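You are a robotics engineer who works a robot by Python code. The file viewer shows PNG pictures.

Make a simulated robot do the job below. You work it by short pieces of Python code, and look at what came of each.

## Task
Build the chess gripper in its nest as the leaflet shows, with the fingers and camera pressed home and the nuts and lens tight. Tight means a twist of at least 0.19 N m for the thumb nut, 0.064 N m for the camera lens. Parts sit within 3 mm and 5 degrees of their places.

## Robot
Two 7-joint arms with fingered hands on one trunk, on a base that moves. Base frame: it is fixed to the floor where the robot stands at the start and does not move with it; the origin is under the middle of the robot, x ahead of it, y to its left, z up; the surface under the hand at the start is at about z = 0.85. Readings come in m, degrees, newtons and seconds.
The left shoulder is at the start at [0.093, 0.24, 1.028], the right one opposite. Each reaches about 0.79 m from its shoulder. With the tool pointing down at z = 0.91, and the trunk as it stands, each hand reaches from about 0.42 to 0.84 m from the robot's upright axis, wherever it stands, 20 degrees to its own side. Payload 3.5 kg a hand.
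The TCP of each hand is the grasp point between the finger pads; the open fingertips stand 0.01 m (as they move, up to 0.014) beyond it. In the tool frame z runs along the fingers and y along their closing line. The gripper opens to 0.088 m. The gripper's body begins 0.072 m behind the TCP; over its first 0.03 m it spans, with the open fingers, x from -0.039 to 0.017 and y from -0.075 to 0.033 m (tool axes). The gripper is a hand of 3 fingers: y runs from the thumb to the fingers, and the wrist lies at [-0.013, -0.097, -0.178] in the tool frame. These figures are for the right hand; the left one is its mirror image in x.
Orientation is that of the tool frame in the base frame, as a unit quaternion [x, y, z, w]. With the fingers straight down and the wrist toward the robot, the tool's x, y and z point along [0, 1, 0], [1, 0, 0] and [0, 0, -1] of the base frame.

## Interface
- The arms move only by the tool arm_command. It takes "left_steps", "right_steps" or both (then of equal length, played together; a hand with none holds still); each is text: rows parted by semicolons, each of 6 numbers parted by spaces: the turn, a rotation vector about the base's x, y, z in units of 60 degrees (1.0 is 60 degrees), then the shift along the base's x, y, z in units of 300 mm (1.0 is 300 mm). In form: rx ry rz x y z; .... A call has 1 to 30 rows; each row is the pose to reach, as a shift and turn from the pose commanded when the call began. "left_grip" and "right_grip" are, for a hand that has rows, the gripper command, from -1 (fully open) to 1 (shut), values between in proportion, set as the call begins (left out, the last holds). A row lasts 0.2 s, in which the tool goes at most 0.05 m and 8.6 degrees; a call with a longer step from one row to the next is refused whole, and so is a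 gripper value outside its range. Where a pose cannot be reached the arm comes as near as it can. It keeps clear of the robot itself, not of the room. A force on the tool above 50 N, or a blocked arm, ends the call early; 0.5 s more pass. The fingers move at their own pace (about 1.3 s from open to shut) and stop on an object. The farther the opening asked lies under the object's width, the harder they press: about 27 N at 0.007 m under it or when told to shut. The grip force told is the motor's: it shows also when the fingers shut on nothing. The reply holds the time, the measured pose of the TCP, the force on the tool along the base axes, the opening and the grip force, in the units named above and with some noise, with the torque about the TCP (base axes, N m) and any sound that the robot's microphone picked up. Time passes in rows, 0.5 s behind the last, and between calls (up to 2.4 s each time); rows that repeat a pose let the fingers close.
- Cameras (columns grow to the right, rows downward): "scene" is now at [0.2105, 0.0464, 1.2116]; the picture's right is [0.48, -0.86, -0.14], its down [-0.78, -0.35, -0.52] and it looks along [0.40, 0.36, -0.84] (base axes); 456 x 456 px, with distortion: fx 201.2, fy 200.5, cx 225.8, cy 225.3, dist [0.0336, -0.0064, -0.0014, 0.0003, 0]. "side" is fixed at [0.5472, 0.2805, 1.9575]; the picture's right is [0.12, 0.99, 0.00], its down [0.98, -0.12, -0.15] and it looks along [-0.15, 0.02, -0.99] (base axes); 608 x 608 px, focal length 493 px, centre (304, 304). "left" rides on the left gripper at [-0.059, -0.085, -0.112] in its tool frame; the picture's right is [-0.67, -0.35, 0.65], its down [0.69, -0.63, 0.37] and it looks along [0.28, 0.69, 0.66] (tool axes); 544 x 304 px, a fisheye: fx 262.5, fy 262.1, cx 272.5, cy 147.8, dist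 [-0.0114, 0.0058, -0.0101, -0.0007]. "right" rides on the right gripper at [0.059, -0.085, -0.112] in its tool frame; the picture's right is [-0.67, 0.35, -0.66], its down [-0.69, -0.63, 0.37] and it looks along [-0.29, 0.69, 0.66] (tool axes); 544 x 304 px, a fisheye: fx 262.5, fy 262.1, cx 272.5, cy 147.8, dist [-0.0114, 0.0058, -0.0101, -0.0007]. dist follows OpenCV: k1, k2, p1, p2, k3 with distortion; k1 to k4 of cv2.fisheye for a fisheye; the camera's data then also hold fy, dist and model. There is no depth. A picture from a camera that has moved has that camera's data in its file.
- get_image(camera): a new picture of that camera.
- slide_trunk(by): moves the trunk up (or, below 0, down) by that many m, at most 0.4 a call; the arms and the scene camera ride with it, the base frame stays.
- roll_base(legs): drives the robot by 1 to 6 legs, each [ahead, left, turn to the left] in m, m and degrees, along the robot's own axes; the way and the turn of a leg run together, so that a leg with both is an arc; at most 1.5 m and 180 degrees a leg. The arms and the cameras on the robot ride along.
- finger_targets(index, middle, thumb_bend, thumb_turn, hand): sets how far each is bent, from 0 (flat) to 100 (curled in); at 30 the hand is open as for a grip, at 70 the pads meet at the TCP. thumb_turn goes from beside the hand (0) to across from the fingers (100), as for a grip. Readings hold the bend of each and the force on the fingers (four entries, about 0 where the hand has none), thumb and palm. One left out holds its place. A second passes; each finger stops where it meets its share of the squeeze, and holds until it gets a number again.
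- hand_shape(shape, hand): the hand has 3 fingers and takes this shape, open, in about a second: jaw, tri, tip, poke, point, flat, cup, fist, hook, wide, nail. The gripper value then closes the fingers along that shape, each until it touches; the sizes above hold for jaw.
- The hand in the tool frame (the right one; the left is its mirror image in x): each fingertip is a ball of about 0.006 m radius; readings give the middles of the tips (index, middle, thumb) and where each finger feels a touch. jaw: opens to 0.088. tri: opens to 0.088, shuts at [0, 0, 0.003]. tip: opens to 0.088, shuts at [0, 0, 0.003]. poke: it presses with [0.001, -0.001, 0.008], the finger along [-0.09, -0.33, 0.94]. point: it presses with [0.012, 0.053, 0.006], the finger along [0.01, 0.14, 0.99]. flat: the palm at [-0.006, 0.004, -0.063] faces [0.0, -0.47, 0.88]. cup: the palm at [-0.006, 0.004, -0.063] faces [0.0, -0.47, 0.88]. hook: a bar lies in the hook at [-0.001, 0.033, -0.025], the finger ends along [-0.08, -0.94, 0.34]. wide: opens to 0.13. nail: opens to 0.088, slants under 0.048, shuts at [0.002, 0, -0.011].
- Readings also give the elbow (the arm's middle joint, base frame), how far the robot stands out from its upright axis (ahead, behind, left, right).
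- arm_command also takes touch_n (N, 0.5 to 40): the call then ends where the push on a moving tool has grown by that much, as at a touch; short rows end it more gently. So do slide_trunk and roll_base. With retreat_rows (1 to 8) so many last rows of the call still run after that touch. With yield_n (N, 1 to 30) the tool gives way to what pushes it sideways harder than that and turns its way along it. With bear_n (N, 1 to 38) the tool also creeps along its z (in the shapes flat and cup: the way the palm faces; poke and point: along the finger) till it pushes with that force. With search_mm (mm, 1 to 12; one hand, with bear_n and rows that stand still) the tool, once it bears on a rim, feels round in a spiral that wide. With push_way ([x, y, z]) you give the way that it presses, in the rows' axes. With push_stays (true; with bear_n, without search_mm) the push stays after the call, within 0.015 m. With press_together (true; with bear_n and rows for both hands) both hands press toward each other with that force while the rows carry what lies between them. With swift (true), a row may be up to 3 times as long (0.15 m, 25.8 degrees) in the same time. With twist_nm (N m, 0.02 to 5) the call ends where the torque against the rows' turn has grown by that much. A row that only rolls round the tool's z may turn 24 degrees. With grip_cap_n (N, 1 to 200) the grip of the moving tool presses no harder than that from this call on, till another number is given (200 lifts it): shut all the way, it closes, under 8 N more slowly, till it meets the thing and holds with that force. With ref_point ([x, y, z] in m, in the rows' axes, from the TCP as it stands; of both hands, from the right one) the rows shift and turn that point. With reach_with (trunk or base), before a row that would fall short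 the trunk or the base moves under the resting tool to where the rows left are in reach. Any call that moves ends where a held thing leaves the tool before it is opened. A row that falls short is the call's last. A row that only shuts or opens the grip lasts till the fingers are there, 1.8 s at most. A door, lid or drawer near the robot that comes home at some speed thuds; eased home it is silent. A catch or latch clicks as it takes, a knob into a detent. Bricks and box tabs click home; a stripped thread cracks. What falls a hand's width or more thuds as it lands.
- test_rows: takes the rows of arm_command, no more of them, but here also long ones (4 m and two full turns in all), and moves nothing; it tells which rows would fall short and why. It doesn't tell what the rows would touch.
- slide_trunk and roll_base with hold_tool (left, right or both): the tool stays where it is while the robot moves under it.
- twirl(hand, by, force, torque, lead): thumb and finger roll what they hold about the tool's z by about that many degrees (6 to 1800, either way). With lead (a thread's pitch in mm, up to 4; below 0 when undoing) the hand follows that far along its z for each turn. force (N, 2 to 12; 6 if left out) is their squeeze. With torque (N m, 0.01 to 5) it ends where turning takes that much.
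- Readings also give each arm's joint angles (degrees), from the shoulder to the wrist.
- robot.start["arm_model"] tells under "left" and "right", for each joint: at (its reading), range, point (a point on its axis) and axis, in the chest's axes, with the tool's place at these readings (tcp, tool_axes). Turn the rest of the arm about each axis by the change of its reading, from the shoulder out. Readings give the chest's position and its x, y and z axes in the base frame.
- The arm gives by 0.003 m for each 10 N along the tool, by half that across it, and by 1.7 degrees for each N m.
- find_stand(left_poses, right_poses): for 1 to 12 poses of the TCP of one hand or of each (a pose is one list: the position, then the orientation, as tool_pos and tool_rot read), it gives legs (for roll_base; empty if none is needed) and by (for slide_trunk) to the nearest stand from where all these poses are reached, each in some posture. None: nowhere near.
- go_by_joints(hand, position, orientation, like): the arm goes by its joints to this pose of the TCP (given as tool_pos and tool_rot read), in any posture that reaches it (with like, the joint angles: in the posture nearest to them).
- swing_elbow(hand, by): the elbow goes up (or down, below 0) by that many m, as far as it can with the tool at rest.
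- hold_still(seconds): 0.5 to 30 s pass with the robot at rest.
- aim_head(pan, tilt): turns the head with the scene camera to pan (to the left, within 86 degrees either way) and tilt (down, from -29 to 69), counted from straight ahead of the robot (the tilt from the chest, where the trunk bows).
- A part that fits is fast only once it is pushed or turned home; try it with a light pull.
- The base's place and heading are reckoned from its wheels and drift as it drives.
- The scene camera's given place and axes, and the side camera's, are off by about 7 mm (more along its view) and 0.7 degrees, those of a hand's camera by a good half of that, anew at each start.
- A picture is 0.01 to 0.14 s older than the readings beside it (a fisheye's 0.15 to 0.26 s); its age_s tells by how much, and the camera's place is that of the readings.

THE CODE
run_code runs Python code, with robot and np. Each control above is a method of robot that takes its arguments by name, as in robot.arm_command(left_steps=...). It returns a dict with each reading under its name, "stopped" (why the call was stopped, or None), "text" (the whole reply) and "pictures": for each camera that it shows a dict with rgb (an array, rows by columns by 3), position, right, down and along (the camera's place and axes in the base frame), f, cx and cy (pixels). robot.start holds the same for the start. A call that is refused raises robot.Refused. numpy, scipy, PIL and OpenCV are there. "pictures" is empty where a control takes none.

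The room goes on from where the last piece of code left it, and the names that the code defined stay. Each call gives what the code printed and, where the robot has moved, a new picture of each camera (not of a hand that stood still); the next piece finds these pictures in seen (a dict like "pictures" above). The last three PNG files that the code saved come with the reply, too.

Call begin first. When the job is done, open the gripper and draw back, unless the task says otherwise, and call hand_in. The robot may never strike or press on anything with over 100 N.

Request:
begin()

```text
The code runs in /workdir/runs/start0.
time_s: 0.0
left_tool_pos: [0.347, 0.3765, 1.1771]
left_tool_rot: [0.707, 0.707, 0.001, 0.0]
left_contact_force: [0.6, 0.1, 0.3]
left_moment: [0.0, 0.01, -0.02]
left_gripper_width: 0.0878
left_finger_force: 0.0
left_shape: jaw
left_bend: [30.0, 30.0, 30.0, 97.0]
left_finger forces: [0.0, 0.1, 0.0, 0.0, 0.1, 0.0]
left_fingertips: [[-0.0049, 0.0491, 0.0017], [0.0085, 0.0503, 0.003], [0.0, -0.0501, 0.0006]]
left_joint angles: [-0.9, 106.0, 81.1, 108.1, 164.5, -143.6, 93.1]
left_elbow: [0.1299, 0.5247, 1.1328]
right_tool_pos: [0.4448, 0.0714, 1.1081]
right_tool_rot: [0.707, 0.707, -0.001, -0.001]
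right_contact_force: [0.1, -0.5, 0.2]
right_moment: [0.0, -0.01, -0.01]
right_gripper_width: 0.0876
right_finger_force: 0.0
right_shape: jaw
right_bend: [30.0, 30.0, 30.0, 97.0]
right_finger forces: [0.0, 0.0, 0.1, 0.1, 0.1, 0.0]
right_fingertips: [[0.0051, 0.0494, 0.0019], [-0.0094, 0.0496, 0.0028], [0.0006, -0.0509, 0.0002]]
right_joint angles: [151.9, 38.1, -84.5, 96.9, -113.4, 105.6, -122.6]
right_elbow: [0.3204, -0.2283, 1.2811]
trunk travel left (down, up): [-0.124, 0.33]
robot x, y, heading: [-0.0049, 0.0001, 0.0]
stands out: [0.508, 0.238, 0.59, 0.299]
chest position: [0.0571, 0.0004, 1.0371]
chest axes: [[0.9584, -0.0005, -0.2854], [0.0, 1.0, -0.0017], [0.2854, 0.0016, 0.9584]]
head pan, tilt: [30.3, 44.0]
at 0 s; pictures: scene, right, left, side
```

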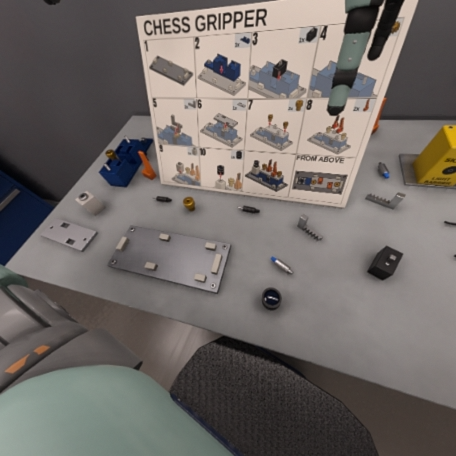

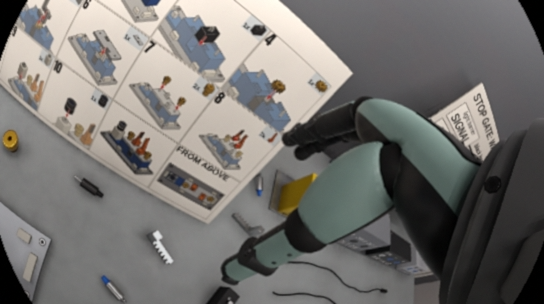

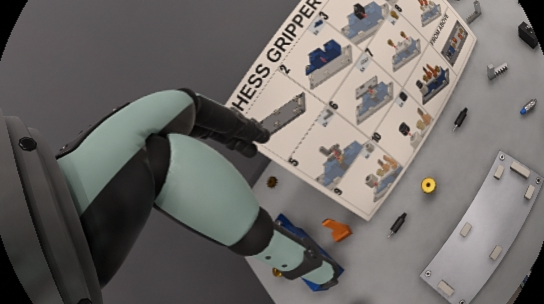

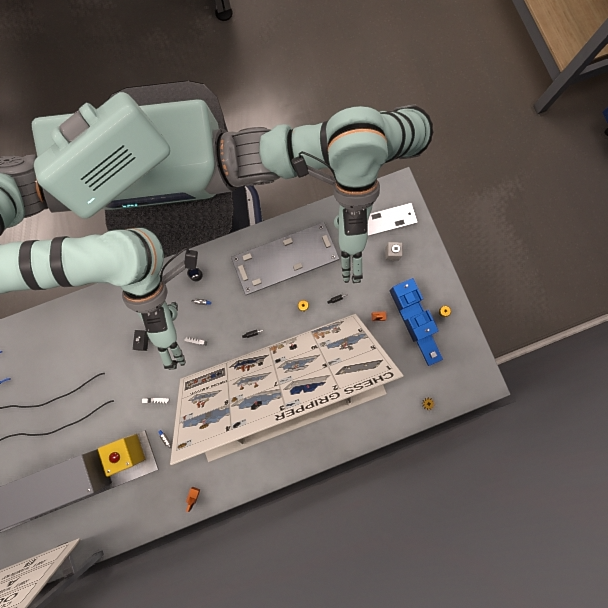

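```python
import numpy as np, cv2, json, os
from PIL import Image
print(robot.start.keys())
for k,v in robot.start.items():
    if k not in('pictures','text'): print(k, v)
for c,p in robot.start['pictures'].items():
    print(c,{k:(v if k!='rgb' else v.shape) for k,v in p.items()})
print([m for m in dir(robot) if not m.startswith('_')])
def save(rgb,name,box=None,s=3):
    im=Image.fromarray(np.asarray(rgb).astype(np.uint8))
    if box: im=im.crop(box)
    im=im.resize((int(im.width*s),int(im.height*s)),Image.LANCZOS)
    im.save(name)
P=robot.start['pictures']
save(P['scene']['rgb'],'a.png',(120,0,420,220),4.5)
save(P['side']['rgb'],'b.png',(110,170,520,530),3.5)
```

```text
dict_keys(['stopped', 'text', 'time_s', 'left_tool_pos', 'left_tool_rot', 'left_contact_force', 'left_moment', 'left_gripper_width', 'left_finger_force', 'left_shape', 'left_bend', 'left_finger forces', 'left_fingertips', 'left_joint angles', 'left_elbow', 'right_tool_pos', 'right_tool_rot', 'right_contact_force', 'right_moment', 'right_gripper_width', 'right_finger_force', 'right_shape', 'right_bend', 'right_finger forces', 'right_fingertips', 'right_joint angles', 'right_elbow', 'trunk travel left (down, up)', 'robot x, y, heading', 'stands out', 'chest position', 'chest axes', 'head pan, tilt', 'pictures', 'arm_model'])
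stopped None
time_s 0.0
left_tool_pos [0.347, 0.3765, 1.1771]
left_tool_rot [0.707, 0.707, 0.001, 0.0]
left_contact_force [0.6, 0.1, 0.3]
left_moment [0.0, 0.01, -0.02]
left_gripper_width 0.0878
left_finger_force 0.0
left_shape jaw
left_bend [30.0, 30.0, 30.0, 97.0]
left_finger forces [0.0, 0.1, 0.0, 0.0, 0.1, 0.0]
left_fingertips [[-0.0049, 0.0491, 0.0017], [0.0085, 0.0503, 0.003], [0.0, -0.0501, 0.0006]]
left_joint angles [-0.9, 106.0, 81.1, 108.1, 164.5, -143.6, 93.1]
left_elbow [0.1299, 0.5247, 1.1328]
right_tool_pos [0.4448, 0.0714, 1.1081]
right_tool_rot [0.707, 0.707, -0.001, -0.001]
right_contact_force [0.1, -0.5, 0.2]
right_moment [0.0, -0.01, -0.01]
right_gripper_width 0.0876
right_finger_force 0.0
right_shape jaw
right_bend [30.0, 30.0, 30.0, 97.0]
right_finger forces [0.0, 0.0, 0.1, 0.1, 0.1, 0.0]
right_fingertips [[0.0051, 0.0494, 0.0019], [-0.0094, 0.0496, 0.0028], [0.0006, -0.0509, 0.0002]]
right_joint angles [151.9, 38.1, -84.5, 96.9, -113.4, 105.6, -122.6]
right_elbow [0.3204, -0.2283, 1.2811]
trunk travel left (down, up) [-0.124, 0.33]
robot x, y, heading [-0.0049, 0.0001, 0.0]
stands out [0.508, 0.238, 0.59, 0.299]
chest position [0.0571, 0.0004, 1.0371]
chest axes [[0.9584, -0.0005, -0.2854], [0.0, 1.0, -0.0017], [0.2854, 0.0016, 0.9584]]
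head pan, tilt [30.3, 44.0]
arm_model {'left': {'at': [-0.93, 105.96, 81.05, 108.1, 164.53, -143.56, 93.07], 'range': [[-66.0, 170.0], [-23.0, 147.0], [-147.0, 147.0], [2.0, 144.0], [-164.0, 164.0], [-164.0, 164.0], [-172.0, 172.0]], 'point': [[0.0363, 0.1713, 0.0008], [0.036, 0.2387, 0.0009], [0.0358, 0.3255, 0.0259], [0.0403, 0.5202, 0.1115], [0.0565, 0.4931, 0.2021], [0.0878, 0.3847, 0.3604], [0.1321, 0.3848, 0.3279]], 'axis': [[0.0014, -0.9549, -0.2971], [0.9999, 0.0053, -0.0124], [0.0017, -0.961, -0.2766], [0.9857, 0.0483, -0.1617], [-0.1609, 0.5575, -0.8144], [-0.9148, 0.0471, -0.4012], [-0.8063, -0.0018, 0.5915]], 'slides': [False, False, False, False, False, False, False], 'tcp': [0.2318, 0.3725, 0.218], 'tool_axes': [[-0.0003, 1.0, 0.0027], [0.9577, -0.0005, 0.2879], [0.2879, 0.0026, -0.9577]]}, 'right': {'at': [151.86, 38.14, -84.52, 96.89, -113.43, 105.57, -122.57], 'range': [[-66.0, 170.0], [-23.0, 147.0], [-147.0, 147.0], [2.0, 144.0], [-164.0, 164.0], [-164.0, 164.0], [-172.0, 172.0]], 'point': [[0.0365, -0.1747, 0.0002], [0.0458, -0.2311, 0.0359], [0.0853, -0.2401, 0.1167], [0.18, -0.2324, 0.3071], [0.1956, -0.1404, 0.3295], [0.2014, 0.0538, 0.3221], [0.2457, 0.0539, 0.2895]], 'axis': [[-0.0005, -0.9558, 0.294], [0.8833, -0.1382, -0.448], [0.4377, -0.0995, 0.8936], [-0.8953, 0.0436, 0.4433], [0.0299, 0.9988, -0.0378], [-0.0299, 0.4683, -0.8831], [0.8057, 0.0025, -0.5924]], 'slides': [False, False, False, False, False, False, False], 'tcp': [0.3452, 0.067, 0.1796], 'tool_axes': [[-0.0013, 1.0, 0.0024], [0.958, 0.0005, 0.2869], [0.2869, 0.0027, -0.958]]}}
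scene {'position': array([0.2105, 0.0464, 1.2116]), 'right': array([ 0.4834, -0.8637, -0.1425]), 'down': array([-0.7803, -0.3513, -0.5174]), 'along': array([ 0.3968,  0.3613, -0.8438]), 'f': 201.2, 'cx': 225.8, 'cy': 225.3, 'fy': 200.5, 'dist': array([ 0.0336, -0.0064, -0.0014,  0.0003,  0.    ]), 'model': 'radial', 'age_s': 0.031, 'rgb': (456, 456, 3)}
right {'position': array([0.3589, 0.1301, 1.2202]), 'right': array([ 0.3502, -0.6702,  0.6544]), 'down': array([-0.6294, -0.6858, -0.3654]), 'along': array([ 0.6937, -0.2839, -0.6619]), 'f': 262.5, 'cx': 272.5, 'cy': 147.8, 'fy': 262.1, 'dist': array([-0.0114,  0.0058, -0.0101, -0.0007]), 'model': 'fisheye', 'age_s': 0.179, 'rgb': (304, 544, 3)}
left {'position': array([0.2598, 0.3185, 1.2897]), 'right': array([-0.3482, -0.6696, -0.6561]), 'down': array([-0.6301,  0.6854, -0.3651]), 'along': array([ 0.6941,  0.2862, -0.6605]), 'f': 262.5, 'cx': 272.5, 'cy': 147.8, 'fy': 262.1, 'dist': array([-0.0114,  0.0058, -0.0101, -0.0007]), 'model': 'fisheye', 'age_s': 0.223, 'rgb': (304, 544, 3)}
side {'position': array([0.5472, 0.2805, 1.9575]), 'right': array([0.1237, 0.9923, 0.    ]), 'down': array([ 0.9805, -0.1222, -0.1542]), 'along': array([-0.153 ,  0.0191, -0.988 ]), 'f': 492.6, 'cx': 304.0, 'cy': 304.0, 'age_s': 0.021, 'rgb': (608, 608, 3)}
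['Refused', 'start']
at 0 s; pictures: a.png, b.png
```

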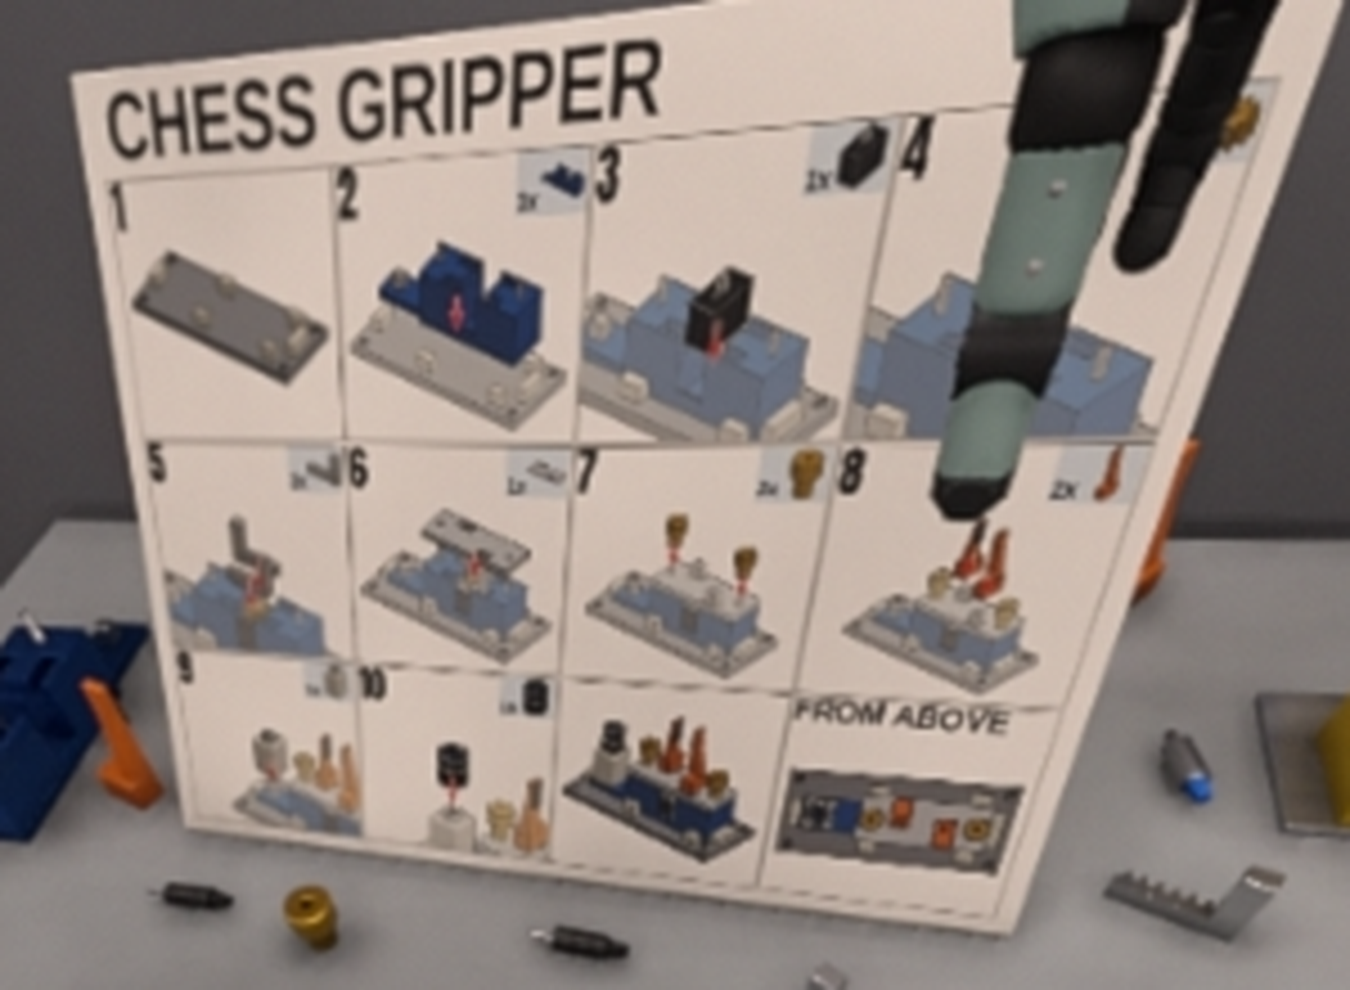

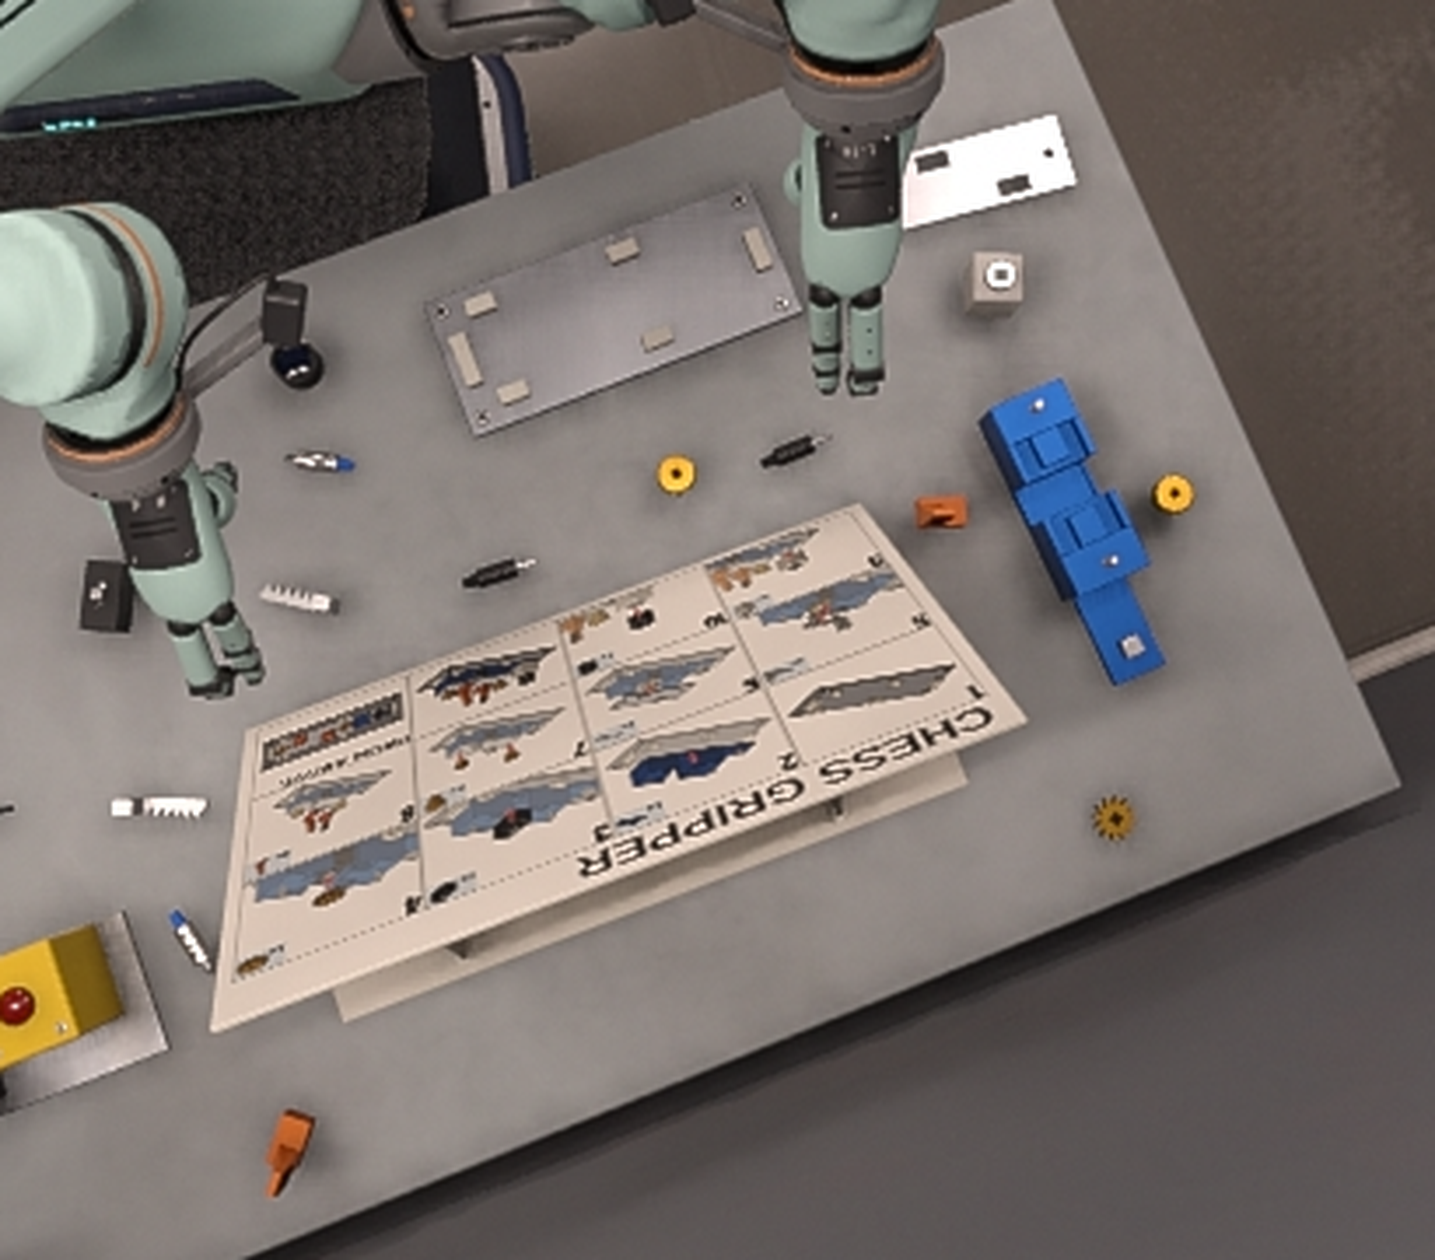

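```python
lib = r'''
import numpy as np, cv2
from PIL import Image, ImageDraw
from scipy.spatial.transform import Rotation as Rot
np.set_printoptions(precision=4,suppress=True,linewidth=160)
def camR(p): return np.stack([p['right'],p['down'],p['along']],1)
def Kof(p): return np.array([[p['f'],0,p['cx']],[0,p.get('fy',p['f']),p['cy']],[0,0,1.]])
def rays(p,uv):
    uv=np.asarray(uv,float).reshape(-1,1,2); K=Kof(p)
    m=p.get('model')
    if m=='fisheye':
        xy=(uv[:,0]-K[:2,2])/np.array([K[0,0],K[1,1]]); thd=np.linalg.norm(xy,axis=1); k=p['dist']; th=thd.copy()
        for i in range(15):
            f=th*(1+k[0]*th**2+k[1]*th**4+k[2]*th**6+k[3]*th**8)-thd
            th=th-f/(1+3*k[0]*th**2+5*k[1]*th**4+7*k[2]*th**6+9*k[3]*th**8)
        d=np.c_[xy/np.maximum(thd,1e-9)[:,None]*np.sin(th)[:,None],np.cos(th)]
    else:
        n=cv2.undistortPoints(uv,K,np.asarray(p['dist'],float) if m else None)[:,0]
        d=np.c_[n,np.ones(len(n))]
    d=d@camR(p).T
    return d/np.linalg.norm(d,axis=1)[:,None]
def proj(p,X):
    X=np.asarray(X,float).reshape(-1,3); c=(X-p['position'])@camR(p); K=Kof(p); m=p.get('model')
    if m=='fisheye':
        r=np.linalg.norm(c[:,:2],axis=1); th=np.arctan2(r,c[:,2]); k=p['dist']
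        thd=th*(1+k[0]*th**2+k[1]*th**4+k[2]*th**6+k[3]*th**8)
        thd=np.where(th>1.35,10,thd)
        xy=c[:,:2]/np.maximum(r,1e-12)[:,None]*thd[:,None]
    else:
        xy=c[:,:2]/c[:,2:3]
        if m:
            k1,k2,p1,p2,k3=p['dist']; x,y=xy.T; r2=x*x+y*y; g=1+k1*r2+k2*r2**2+k3*r2**3
            xy=np.c_[x*g+2*p1*x*y+p2*(r2+2*x*x), y*g+p1*(r2+2*y*y)+2*p2*x*y]
    return xy*np.array([K[0,0],K[1,1]])+K[:2,2]
def onz(p,uv,z):
    d=rays(p,uv); t=(z-p['position'][2])/d[:,2]
    return np.squeeze(p['position']+d*t[:,None])
def tri(obs):
    A=np.zeros((3,3));b=np.zeros(3)
    for p,uv in obs:
        d=rays(p,uv)[0]; M=np.eye(3)-np.outer(d,d); A+=M; b+=M@p['position']
    X=np.linalg.solve(A,b)
    return X,[np.round(proj(p,X)[0]-uv,1) for p,uv in obs]
def save(rgb,name,box=None,s=3,grid=0,gam=1.0):
    a=np.asarray(rgb).astype(np.uint8)
    if gam!=1: a=(255*(a/255.)**gam).astype(np.uint8)
    im=Image.fromarray(a)
    if box is None: box=(0,0,im.width,im.height)
    im=im.crop(box)
    im=im.resize((int(im.width*s),int(im.height*s)),Image.BICUBIC)
    if grid:
        d=ImageDraw.Draw(im)
        for u in range((box[0]//grid+1)*grid,box[2],grid):
            x=(u-box[0]+.5)*s; d.line([(x,0),(x,8)],fill=(255,0,0)); d.text((x+2,8),str(u),fill=(255,255,0))
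            for v in range((box[1]//grid+1)*grid,box[3],grid):
                y=(v-box[1]+.5)*s; d.ellipse([x-1,y-1,x+1,y+1],fill=(255,0,0))
        for v in range((box[1]//grid+1)*grid,box[3],grid):
            y=(v-box[1]+.5)*s; d.line([(0,y),(8,y)],fill=(255,0,0)); d.text((10,y-4),str(v),fill=(255,255,0))
    im.save(name); return im
def warp(p,o,ex,ey,w,h,res):
    # planar resample: pixel (i,j) -> o+ex*i*res+ey*j*res
    nx,ny=int(round(w/res)),int(round(h/res))
    I,J=np.meshgrid(np.arange(nx),np.arange(ny))
    X=np.asarray(o)+I[...,None]*res*np.asarray(ex)+J[...,None]*res*np.asarray(ey)
    uv=proj(p,X.reshape(-1,3)).reshape(ny,nx,2).astype(np.float32)
    return cv2.remap(np.asarray(p['rgb']).astype(np.uint8),uv[...,0],uv[...,1],cv2.INTER_CUBIC)
'''
open('lib.py','w').write(lib); exec(lib)
S0=robot.start['pictures']
s=S0['side']
pts={'nest_c1':(232,257),'nest_c2':(324,222),'nest_c3':(339,260),'nest_c4':(246,294),'lens':(195,274),'servo':(140,340),'rack1':(196,341),'rack2':(155,400),'nut1':(303,305),'nut2':(445,311),'fing1':(379,316),'fing2':(193,497),'gear':(428,404),'camera':(394,251),'cover':(392,218),'house':(416,318),'tabFL':(410,168),'tabBL':(510,395),'tabF':(0,320),'leafBL':(356,314),'leafBR':(181,378)}
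for k,uv in pts.items(): print(k,onz(s,uv,0.85))
sc=S0['scene']
for k,a,b in [('nest1',(232,257),(218,293)),('nest2',(324,222),(108,264)),('nest4',(246,294),(231,242)),('leafTL',(403,376),(136,16)),('leafBL',(356,314),(161,184)),('leafBR',(181,378),(345,207)),('nut',(303,305),(189,201))]:
    print(k,tri([(s,a),(sc,b)]))
```

```text
nest_c1 [0.2461 0.1505 0.85  ]
nest_c2 [0.1891 0.3723 0.85  ]
nest_c3 [0.2837 0.3948 0.85  ]
nest_c4 [0.3364 0.1734 0.85  ]
lens [0.2755 0.062  0.85  ]
servo [ 0.4114 -0.0744  0.85  ]
rack1 [0.4292 0.0504 0.85  ]
rack2 [ 0.5479 -0.0511  0.85  ]
nut1 [0.3777 0.2994 0.85  ]
nut2 [0.4313 0.6176 0.85  ]
fing1 [0.424  0.4672 0.85  ]
fing2 [0.7619 0.0139 0.85  ]
gear [0.6311 0.5457 0.85  ]
camera [0.2783 0.524  0.85  ]
cover [0.1991 0.5314 0.85  ]
house [0.4389 0.5497 0.85  ]
tabFL [0.082  0.5925 0.85  ]
tabBL [0.6342 0.7288 0.85  ]
tabF [ 0.3269 -0.3856  0.85  ]
leafBL [0.4131 0.4161 0.85  ]
leafBR [0.5071 0.0099 0.85  ]
nest1 (array([0.249 , 0.1478, 0.8502]), [array([-1. ,  1.3]), array([-2.1,  0.6])])
nest2 (array([0.1952, 0.3705, 0.862 ]), [array([-0.2,  0.9]), array([-1.2,  0.6])])
nest4 (array([0.342 , 0.171 , 0.8642]), [array([-1.5,  1.5]), array([-2.4,  0.4])])
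leafTL (array([0.5624, 0.4448, 1.1173]), [array([-1.2,  1.7]), array([-2.1,  0.2])])
leafBL (array([0.4157, 0.414 , 0.8551]), [array([-0.5,  0.9]), array([-1. ,  0.3])])
leafBR (array([0.5081, 0.0068, 0.8599]), [array([-2.5,  0.6]), array([-3.3, -0.2])])
nut (array([0.3851, 0.2962, 0.8796]), [array([-1. ,  1.4]), array([-1.7,  0.4])])
at 0 s; pictures: none, as the robot has not moved
```

```python
lib2 = r'''
LAST={}
def upd(r):
    for k,v in r.items():
        if k not in ('pictures','text'): LAST[k]=v
    return r
def pose(h,r=None):
    r=r or LAST
    return np.array(r[h+'_tool_pos'],float), Rot.from_quat(r[h+'_tool_rot'])
def brief(h,r=None):
    r=r or LAST
    p,R=pose(h,r)
    print(h,'pos',p,'yaw %.1f'%np.degrees(np.arctan2(R.as_matrix()[1,1],R.as_matrix()[0,1])),'z',R.as_matrix()[:,2].round(3),'F',r[h+'_contact_force'],'M',r[h+'_moment'],'w',r[h+'_gripper_width'],'gf',r[h+'_finger_force'],'stop',r.get('stopped'))
R_DOWN=Rot.from_matrix(np.array([[0,1,0],[1,0,0],[0,0,-1.]]).T)
def Rdown(yaw,pitch=0,roll=0):
    # yaw of tool y about base z; pitch>0 tips the fingers toward tool y; roll>0 tips fingers toward tool x
    return Rot.from_euler('z',yaw,degrees=True)*R_DOWN*Rot.from_euler('x',-pitch,degrees=True)*Rot.from_euler('y',roll,degrees=True)
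def rowtxt(rows): return '; '.join(' '.join('%.6f'%x for x in r) for r in rows)
def mkrows(dp,rv,step=0.03,astep=6.0,hold=0,nmin=1):
    n=int(max(nmin,np.ceil(np.linalg.norm(dp)/step),np.ceil(np.degrees(np.linalg.norm(rv))/astep)))
    rows=[np.r_[np.degrees(rv)/60*k/n,np.asarray(dp)/0.3*k/n] for k in range(1,n+1)]
    return rows+[rows[-1]]*hold
'''
open('lib2.py','w').write(lib2); exec(lib2)
upd(robot.start)
r=upd(robot.roll_base(legs=[[-0.167,0,0],[0,0.1705,0],[0,0,12.8]]))
print(r['text'])
```

```text
time_s: 3.9
left_tool_pos: [0.0903, 0.6092, 1.1772]
left_tool_rot: [0.623, 0.782, -0.001, 0.001]
left_contact_force: [-0.2, 0.3, 0.9]
left_moment: [-0.01, 0.01, -0.01]
left_gripper_width: 0.0878
left_finger_force: 0.1
left_shape: jaw
left_bend: [30.0, 30.0, 30.0, 97.0]
left_finger forces: [0.0, 0.0, 0.0, 0.0, 0.0, 0.0]
left_fingertips: [[-0.0049, 0.0491, 0.0017], [0.0085, 0.0503, 0.003], [0.0, -0.0501, 0.0006]]
left_joint angles: [-0.9, 106.0, 81.1, 108.0, 164.6, -143.6, 93.1]
left_elbow: [-0.1566, 0.7029, 1.1307]
right_tool_pos: [0.2539, 0.3328, 1.1088]
right_tool_rot: [0.622, 0.783, -0.001, 0.0]
right_contact_force: [0.3, -0.4, -0.1]
right_moment: [0.02, 0.0, 0.02]
right_gripper_width: 0.0877
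right_finger_force: 0.1
right_shape: jaw
right_bend: [30.0, 30.0, 30.0, 97.0]
right_finger forces: [0.0, 0.0, 0.1, 0.0, 0.0, 0.1]
right_fingertips: [[0.0051, 0.0494, 0.0019], [-0.0094, 0.0496, 0.0028], [0.0006, -0.0509, 0.0002]]
right_joint angles: [151.9, 38.1, -84.5, 96.9, -113.4, 105.6, -122.6]
right_elbow: [0.1995, 0.0145, 1.2807]
trunk travel left (down, up): [-0.124, 0.33]
robot x, y, heading: [-0.1634, 0.1663, 12.7]
stands out: [0.508, 0.255, 0.59, 0.299]
chest position: [-0.1056, 0.179, 1.0372]
chest axes: [[0.9343, 0.2138, -0.2854], [-0.2235, 0.9747, -0.0014], [0.2778, 0.0651, 0.9584]]
head pan, tilt: [30.3, 44.0]
at 4 s; pictures: scene, right, left, side
```

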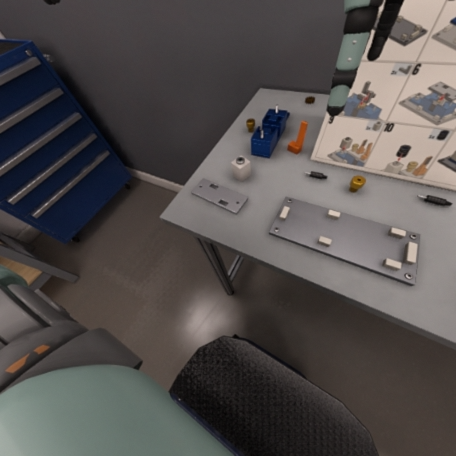

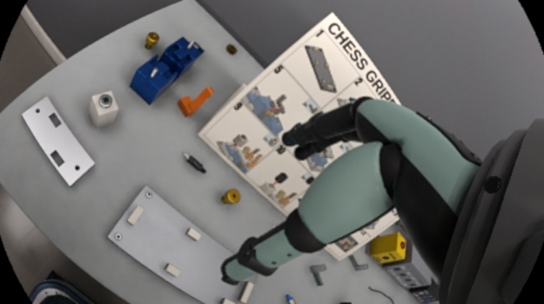

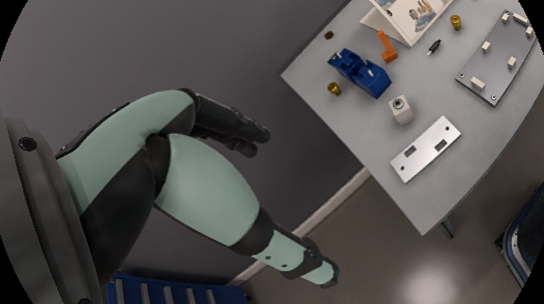

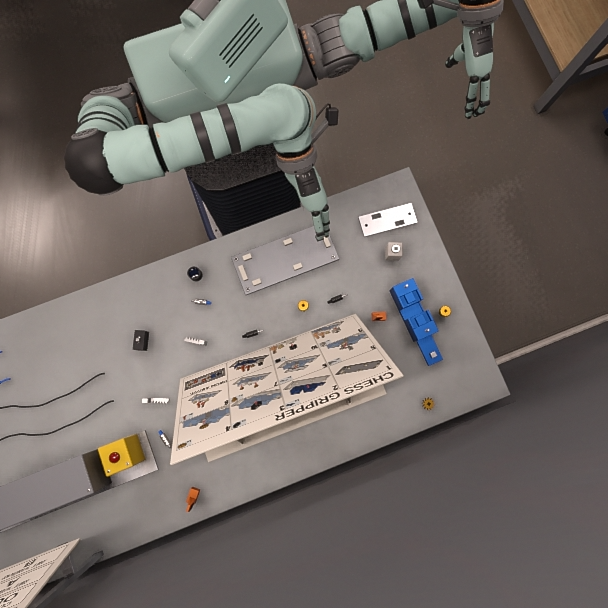

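```python
lib3 = r'''
TH=12.8
TO=np.array([0.267,0.270,0.0])
RT=Rot.from_euler('z',TH,degrees=True)
def T2B(v,w=None,z=None):
    x=np.asarray(v,float) if w is None else np.array([v,w,z],float)
    return TO+RT.apply(x)
def B2T(p): return RT.inv().apply(np.asarray(p,float)-TO)
def RTd(yaw=0,pitch=0,roll=0): return Rdown(TH+yaw,pitch,roll)
CAMT={}
for h in ('left','right'):
    p_,R_=pose(h,robot.start); c_=robot.start['pictures'][h]
    CAMT[h]=(R_.inv().apply(c_['position']-p_), R_.inv()*Rot.from_matrix(camR(c_)))
def campic(h,p,R):
    c=dict(robot.start['pictures'][h]); M=(R*CAMT[h][1]).as_matrix()
    c.update(position=p+R.apply(CAMT[h][0]),right=M[:,0],down=M[:,1],along=M[:,2]); return c
def handpts(h,open_=1.0):
    s=1 if h=='right' else -1
    w=0.006+0.044*open_
    P=[(0.005,w,0.003,.007),(-0.009,w,0.003,.007),(0,-w,0.002,.007),(0.008,0.03+0.02*open_,-0.025,.012),(-0.012,0.03+0.02*open_,-0.025,.012),(0.008,0.03+0.01*open_,-0.05,.013),(-0.012,0.03+0.01*open_,-0.05,.013),
       (0,-0.025-0.02*open_,-0.03,.012),(-0.01,-0.04,-0.07,.025),(-0.01,0.0,-0.09,.035),(-0.012,-0.05,-0.125,.045),(-0.013,-0.097,-0.178,.06),(0.059,-0.085,-0.112,.022)]
    P=np.array(P); P[:,0]*=s; return P
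def leafdist(X):
    t=B2T(X); o=np.array([0.177,0,0.855]); e=np.array([0.150,0,0.262]); L=np.linalg.norm(e); e=e/L
    a=np.clip((t-o)@e,0,L); w=np.clip(t[:,1],-0.315,0.112)
    q=o+a[:,None]*e; q[:,1]=w
    return np.linalg.norm(t-q,axis=1)
def clear(h,p,R,open_=1.0):
    P=handpts(h,open_); X=p+R.apply(P[:,:3])
    return float((leafdist(X)-P[:,3]).min()), float((X[:,2]-P[:,3]).min()-0.85)
def viewpose(h,X,d,dist,uv,Rref):
    c=campic(h,np.zeros(3),Rref); d0=rays(c,uv)[0]; d=np.asarray(d,float); d=d/np.linalg.norm(d)
    ax=np.cross(d0,d); a=np.arctan2(np.linalg.norm(ax),d0@d)
    R=Rot.from_rotvec(ax/max(np.linalg.norm(ax),1e-9)*a)*Rref
    return np.asarray(X)-d*dist-R.apply(CAMT[h][0]),R
def plan(h,p,R,step=0.03,astep=6.0,hold=0,nmin=1):
    p0,R0=pose(h); R=R0 if R is None else R
    return mkrows(np.asarray(p)-p0,(R*R0.inv()).as_rotvec(),step,astep,hold,nmin)
def test(h,p,R):
    rows=plan(h,p,R,0.05,12)
    return robot.test_rows(**{h+'_steps':rowtxt(rows)})['text']
def move(h,p,R=None,step=0.03,astep=6.0,hold=0,grip=None,nmin=1,quiet=False,**kw):
    for it in range(6):
        rows=plan(h,p,R,step,astep,hold,nmin); more=len(rows)>30
        a={h+'_steps':rowtxt(rows[:30])}
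        if grip is not None: a[h+'_grip']=grip
        r=upd(robot.arm_command(**a,**kw))
        if r['stopped'] or not more: break
    p1,R1=pose(h); e=np.linalg.norm(p1-p); ea=0 if R is None else np.degrees((R*R1.inv()).magnitude())
    if not quiet or r['stopped'] or e>0.003 or ea>1.5:
        print(h,'T',B2T(p1),'err mm',np.round(RT.inv().apply(p1-p)*1000,1),'ang %.1f'%ea,'F',r[h+'_contact_force'],'w',r[h+'_gripper_width'],'stop:',r['stopped'])
    return r
SHOTS=[]
def shot(h,tag=''):
    r=robot.get_image(camera=h); c=dict(r['pictures'][h]); c['tag']=tag; c['cam']=h
    if h in('left','right'):
        if h+'_tool_pos' in r: upd(r)
        c['tp'],c['tR']=pose(h)
    c['base']=list(LAST['robot x, y, heading'])
    SHOTS.append(c); return c
'''
open('lib3.py','w').write(lib3); exec(lib3)
for h in CAMT: print(CAMT[h][0],CAMT[h][1].as_matrix().T)
r=robot.get_image(camera='right'); print(r.keys()); print(r['text'])
def leafpt(a,b): # a from left 0..0.417, b from bottom 0..0.30
    return T2B(np.array([0.177,0.108,0.855])+np.array([0,-a,0])+b*np.array([0.497,0,0.868]))
dn=RT.apply([0.868,0,-0.497])
for a,b in [(0.06,0.21),(0.36,0.21),(0.06,0.125),(0.36,0.125),(0.06,0.045),(0.36,0.045)]:
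    p,R=viewpose('right',leafpt(a,b),dn,0.17,(170,140),RTd(0))
    print(a,b,B2T(p),R.as_matrix()[:,2],clear('right',p,R),test('right',p,R))
```

```text
[-0.0578 -0.087  -0.1128] [[-0.6705 -0.3491  0.6546]
 [ 0.6849 -0.6306  0.3652]
 [ 0.2853  0.6932  0.6619]]
[ 0.0587 -0.0862 -0.1119] [[-0.6701  0.3483 -0.6554]
 [-0.6858 -0.6284  0.3672]
 [-0.2839  0.6956  0.66  ]]
dict_keys(['stopped', 'text', 'taken', 'pictures'])
taken
0.06 0.21 [ 0.262  -0.0126  1.0644] [ 0.4646  0.096  -0.8803] (-0.0057793794346590625, 0.1819131372725865) every row is in reach
right fingertips at the last pose, as now bent (base frame): [[0.566, 0.329, 1.087], [0.571, 0.315, 1.087], [0.482, 0.306, 1.041]]
0.36 0.21 [ 0.262  -0.3126  1.0644] [ 0.4646  0.096  -0.8803] (-0.00577937943465911, 0.1819131372725865) every row is in reach
right fingertips at the last pose, as now bent (base frame): [[0.633, 0.036, 1.087], [0.637, 0.023, 1.087], [0.548, 0.013, 1.041]]
0.06 0.125 [ 0.2198 -0.0126  0.9906] [ 0.4646  0.096  -0.8803] (-0.0057754377405416744, 0.10813313727258667) every row is in reach
right fingertips at the last pose, as now bent (base frame): [[0.525, 0.319, 1.013], [0.529, 0.306, 1.013], [0.44, 0.296, 0.967]]
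0.36 0.125 [ 0.2198 -0.3126  0.9906] [ 0.4646  0.096  -0.8803] (-0.0057754377405416744, 0.10813313727258667) every row is in reach
right fingertips at the last pose, as now bent (base frame): [[0.592, 0.027, 1.013], [0.596, 0.013, 1.013], [0.507, 0.004, 0.967]]
0.06 0.045 [ 0.18   -0.0126  0.9212] [ 0.4646  0.096  -0.8803] (-0.00577172791078422, 0.0386931372725865) every row is in reach
right fingertips at the last pose, as now bent (base frame): [[0.486, 0.311, 0.944], [0.491, 0.297, 0.943], [0.402, 0.287, 0.898]]
0.36 0.045 [ 0.18   -0.3126  0.9212] [ 0.4646  0.096  -0.8803] (-0.005771727910784172, 0.0386931372725865) right hand would fall short: row 10 (row 10: joint 5 at its end (1 is at the shoulder); short by 0.023 m and 2.0 degrees; another posture of the arm reaches the last pose; with reach_with the robot looks for a place from which the rows are in reach)
right fingertips at the last pose, as now bent (base frame): [[0.553, 0.018, 0.944], [0.557, 0.005, 0.943], [0.468, -0.005, 0.898]]
at 4 s; pictures: scene, side
```

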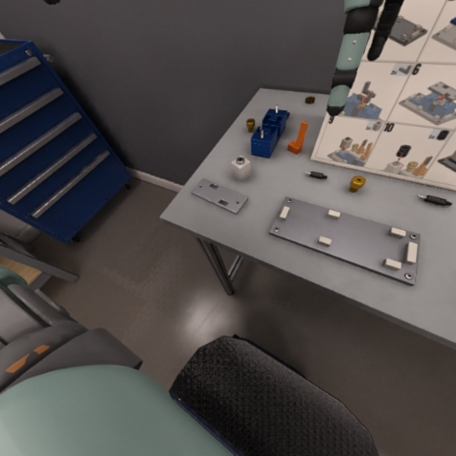

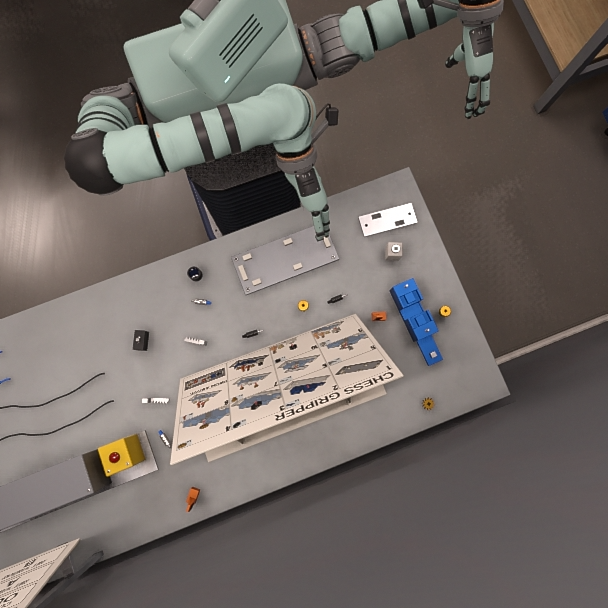

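```python
for i in range(3):
    c=shot('right'); print(c['position'],c['along'],c['age_s'])
p,R=viewpose('right',leafpt(0.10,0.17),dn,0.23,(170,140),RTd(0))
print(clear('right',p,R,0.1))
r=move('right',p,R,grip=0.8,hold=2)
print(r['text'])
c=shot('right','leaf'); save(c['rgb'],'a.png',None,2.5)
```

```text
[0.1587 0.3708 1.2199] [ 0.7387 -0.1253 -0.6624] 0.166
[0.1587 0.3708 1.2199] [ 0.7387 -0.1253 -0.6624] 0.166
[0.1587 0.3708 1.2199] [ 0.7387 -0.1253 -0.6624] 0.166
(0.07514119406314469, 0.1957912928491653)
right T [ 0.1891 -0.0531  1.0614] err mm [-0.9 -0.6  1.9] ang 0.3 F [-0.3, -0.7, 0.0] w 0.0059 stop: None
time_s: 6.9
left_tool_pos: [0.0903, 0.6095, 1.1771]
left_tool_rot: [0.623, 0.782, -0.001, 0.001]
left_contact_force: [-0.2, -0.2, 0.1]
left_mean force: [0.11, -0.19, -0.07]
left_moment: [0.02, 0.03, 0.0]
left_gripper_width: 0.0878
left_finger_force: 0.0
left_shape: jaw
left_bend: [30.0, 30.0, 30.0, 97.0]
left_finger forces: [0.0, 0.0, 0.1, 0.0, 0.0, 0.0]
left_fingertips: [[-0.0049, 0.0491, 0.0017], [0.0085, 0.0503, 0.003], [0.0, -0.0501, 0.0006]]
left_joint angles: [-0.9, 105.9, 81.1, 108.0, 164.7, -143.8, 93.1]
left_elbow: [-0.1566, 0.7029, 1.1307]
right_tool_pos: [0.4632, 0.2601, 1.0614]
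right_tool_rot: [0.61, 0.753, 0.191, 0.156]
right_contact_force: [-0.3, -0.7, 0.0]
right_mean force: [0.03, -0.18, -0.09]
right_moment: [-0.02, 0.0, 0.03]
right_gripper_width: 0.0059
right_finger_force: 0.1
right_shape: jaw
right_bend: [66.0, 66.0, 68.0, 100.0]
right_finger forces: [0.0, 0.0, 0.1, 0.1, 0.0, 0.0]
right_fingertips: [[0.0051, 0.0103, 0.0034], [-0.0089, 0.0102, 0.004], [0.0, -0.0117, 0.0027]]
right_joint angles: [138.1, 53.0, -99.4, 105.6, -149.8, 82.9, -108.2]
right_elbow: [0.2501, -0.0679, 1.2215]
right joints allow a turn about the tool's z of: [140.0, -50.0]
trunk travel left (down, up): [-0.124, 0.33]
robot x, y, heading: [-0.1633, 0.1663, 12.7]
stands out: [0.661, 0.255, 0.59, 0.383]
chest position: [-0.1052, 0.1788, 1.0372]
chest axes: [[0.9342, 0.2137, -0.2857], [-0.2234, 0.9747, -0.0013], [0.2782, 0.065, 0.9583]]
head pan, tilt: [30.3, 44.0]
at 7 s; pictures: scene, right, side, a.png
```

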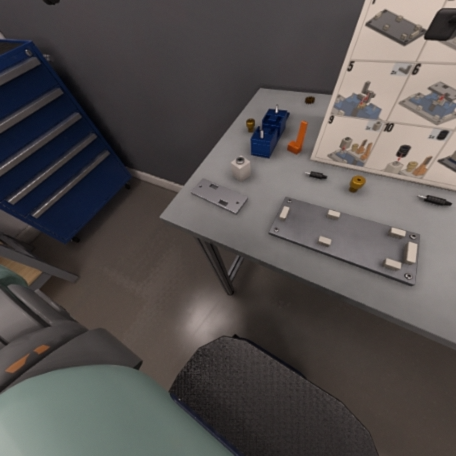

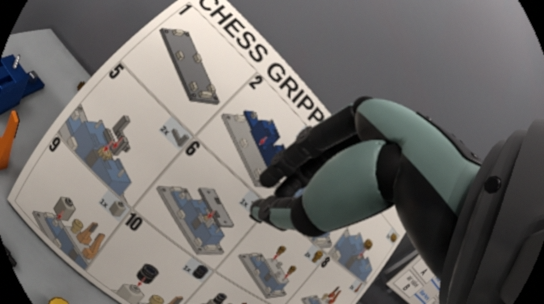

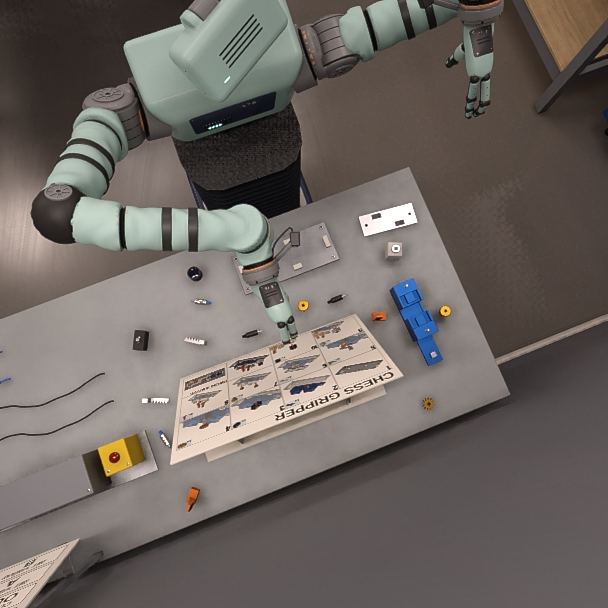

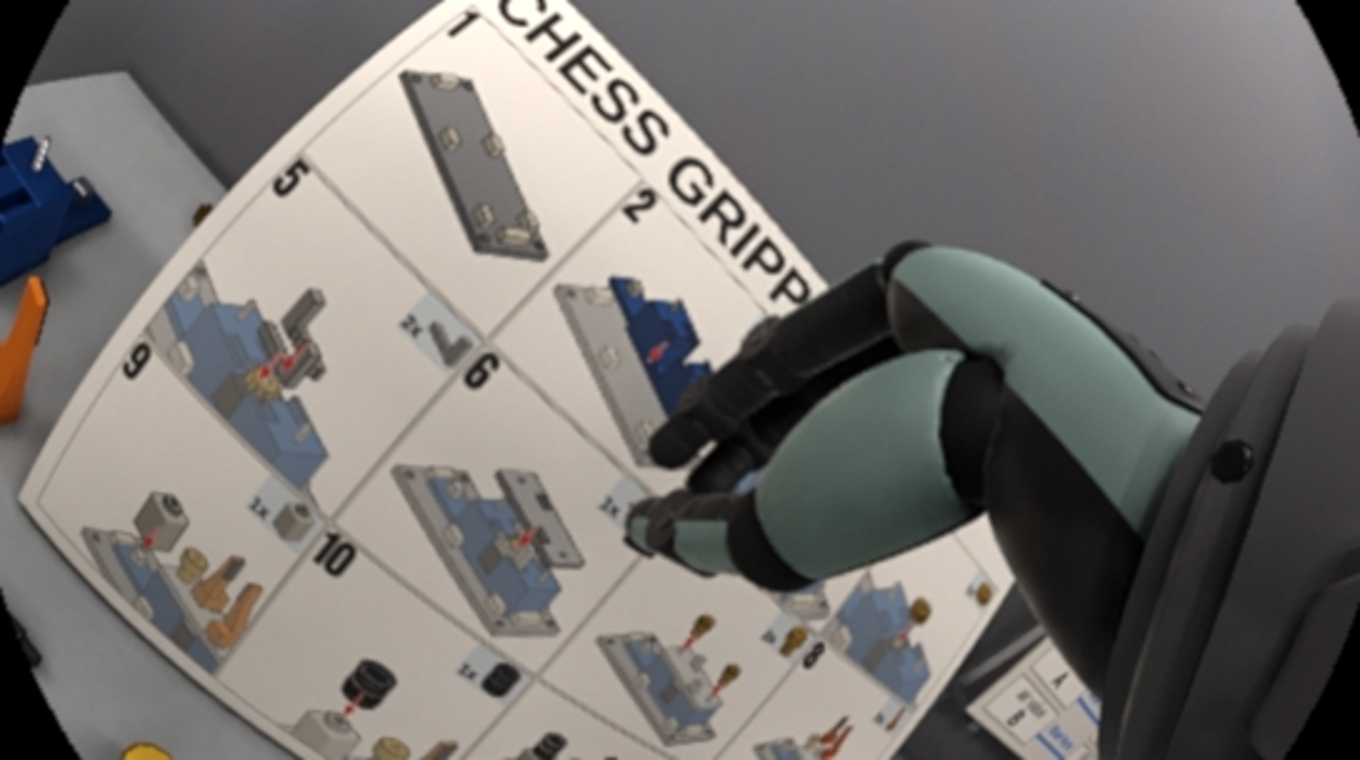

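```python
print(proj(c,leafpt(0,0)),proj(c,leafpt(0,0.3)))
ex=RT.apply([0,-1,0]); eyd=-RT.apply([0.497,0,0.868])
LV={}
order=[(0,0),(0,1),(0,2),(0,3),(1,3),(1,2),(1,1),(1,0)]
def pc(i,j): return 0.060+j*0.099, 0.215-i*0.086
for i,j in order:
    a,b=pc(i,j)
    p,R=viewpose('right',leafpt(a,b),dn,0.175,(165,140),RTd(0))
    cl=clear('right',p,R,0.1)
    if cl[0]<0.02: print('skip',i,j,cl); continue
    r=move('right',p,R,hold=2,quiet=True)
    if r['stopped']: break
    LV[i,j]=shot('right','leaf')
def panel(i,j,res=0.00018):
    a,b=pc(i,j); return warp(LV[i,j],leafpt(a-0.056,b+0.05),ex,eyd,0.112,0.10,res)
Image.fromarray(np.vstack([np.hstack([panel(0,0),panel(0,1)]),np.hstack([panel(0,2),panel(0,3)])])).save('a.png')
Image.fromarray(np.vstack([np.hstack([panel(1,0),panel(1,1)]),np.hstack([panel(1,2),panel(1,3)])])).save('b.png')
```

```text
[[ -1.1184 200.6355]] [[198.1741 -21.3381]]
right T [ 0.2173 -0.2127  0.9952] err mm [-0.1 -0.2 -3.3] ang 0.5 F [-0.1, 0.3, -0.3] w 0.0059 stop: None
at 19 s; pictures: scene, right, side, a.png, b.png
```

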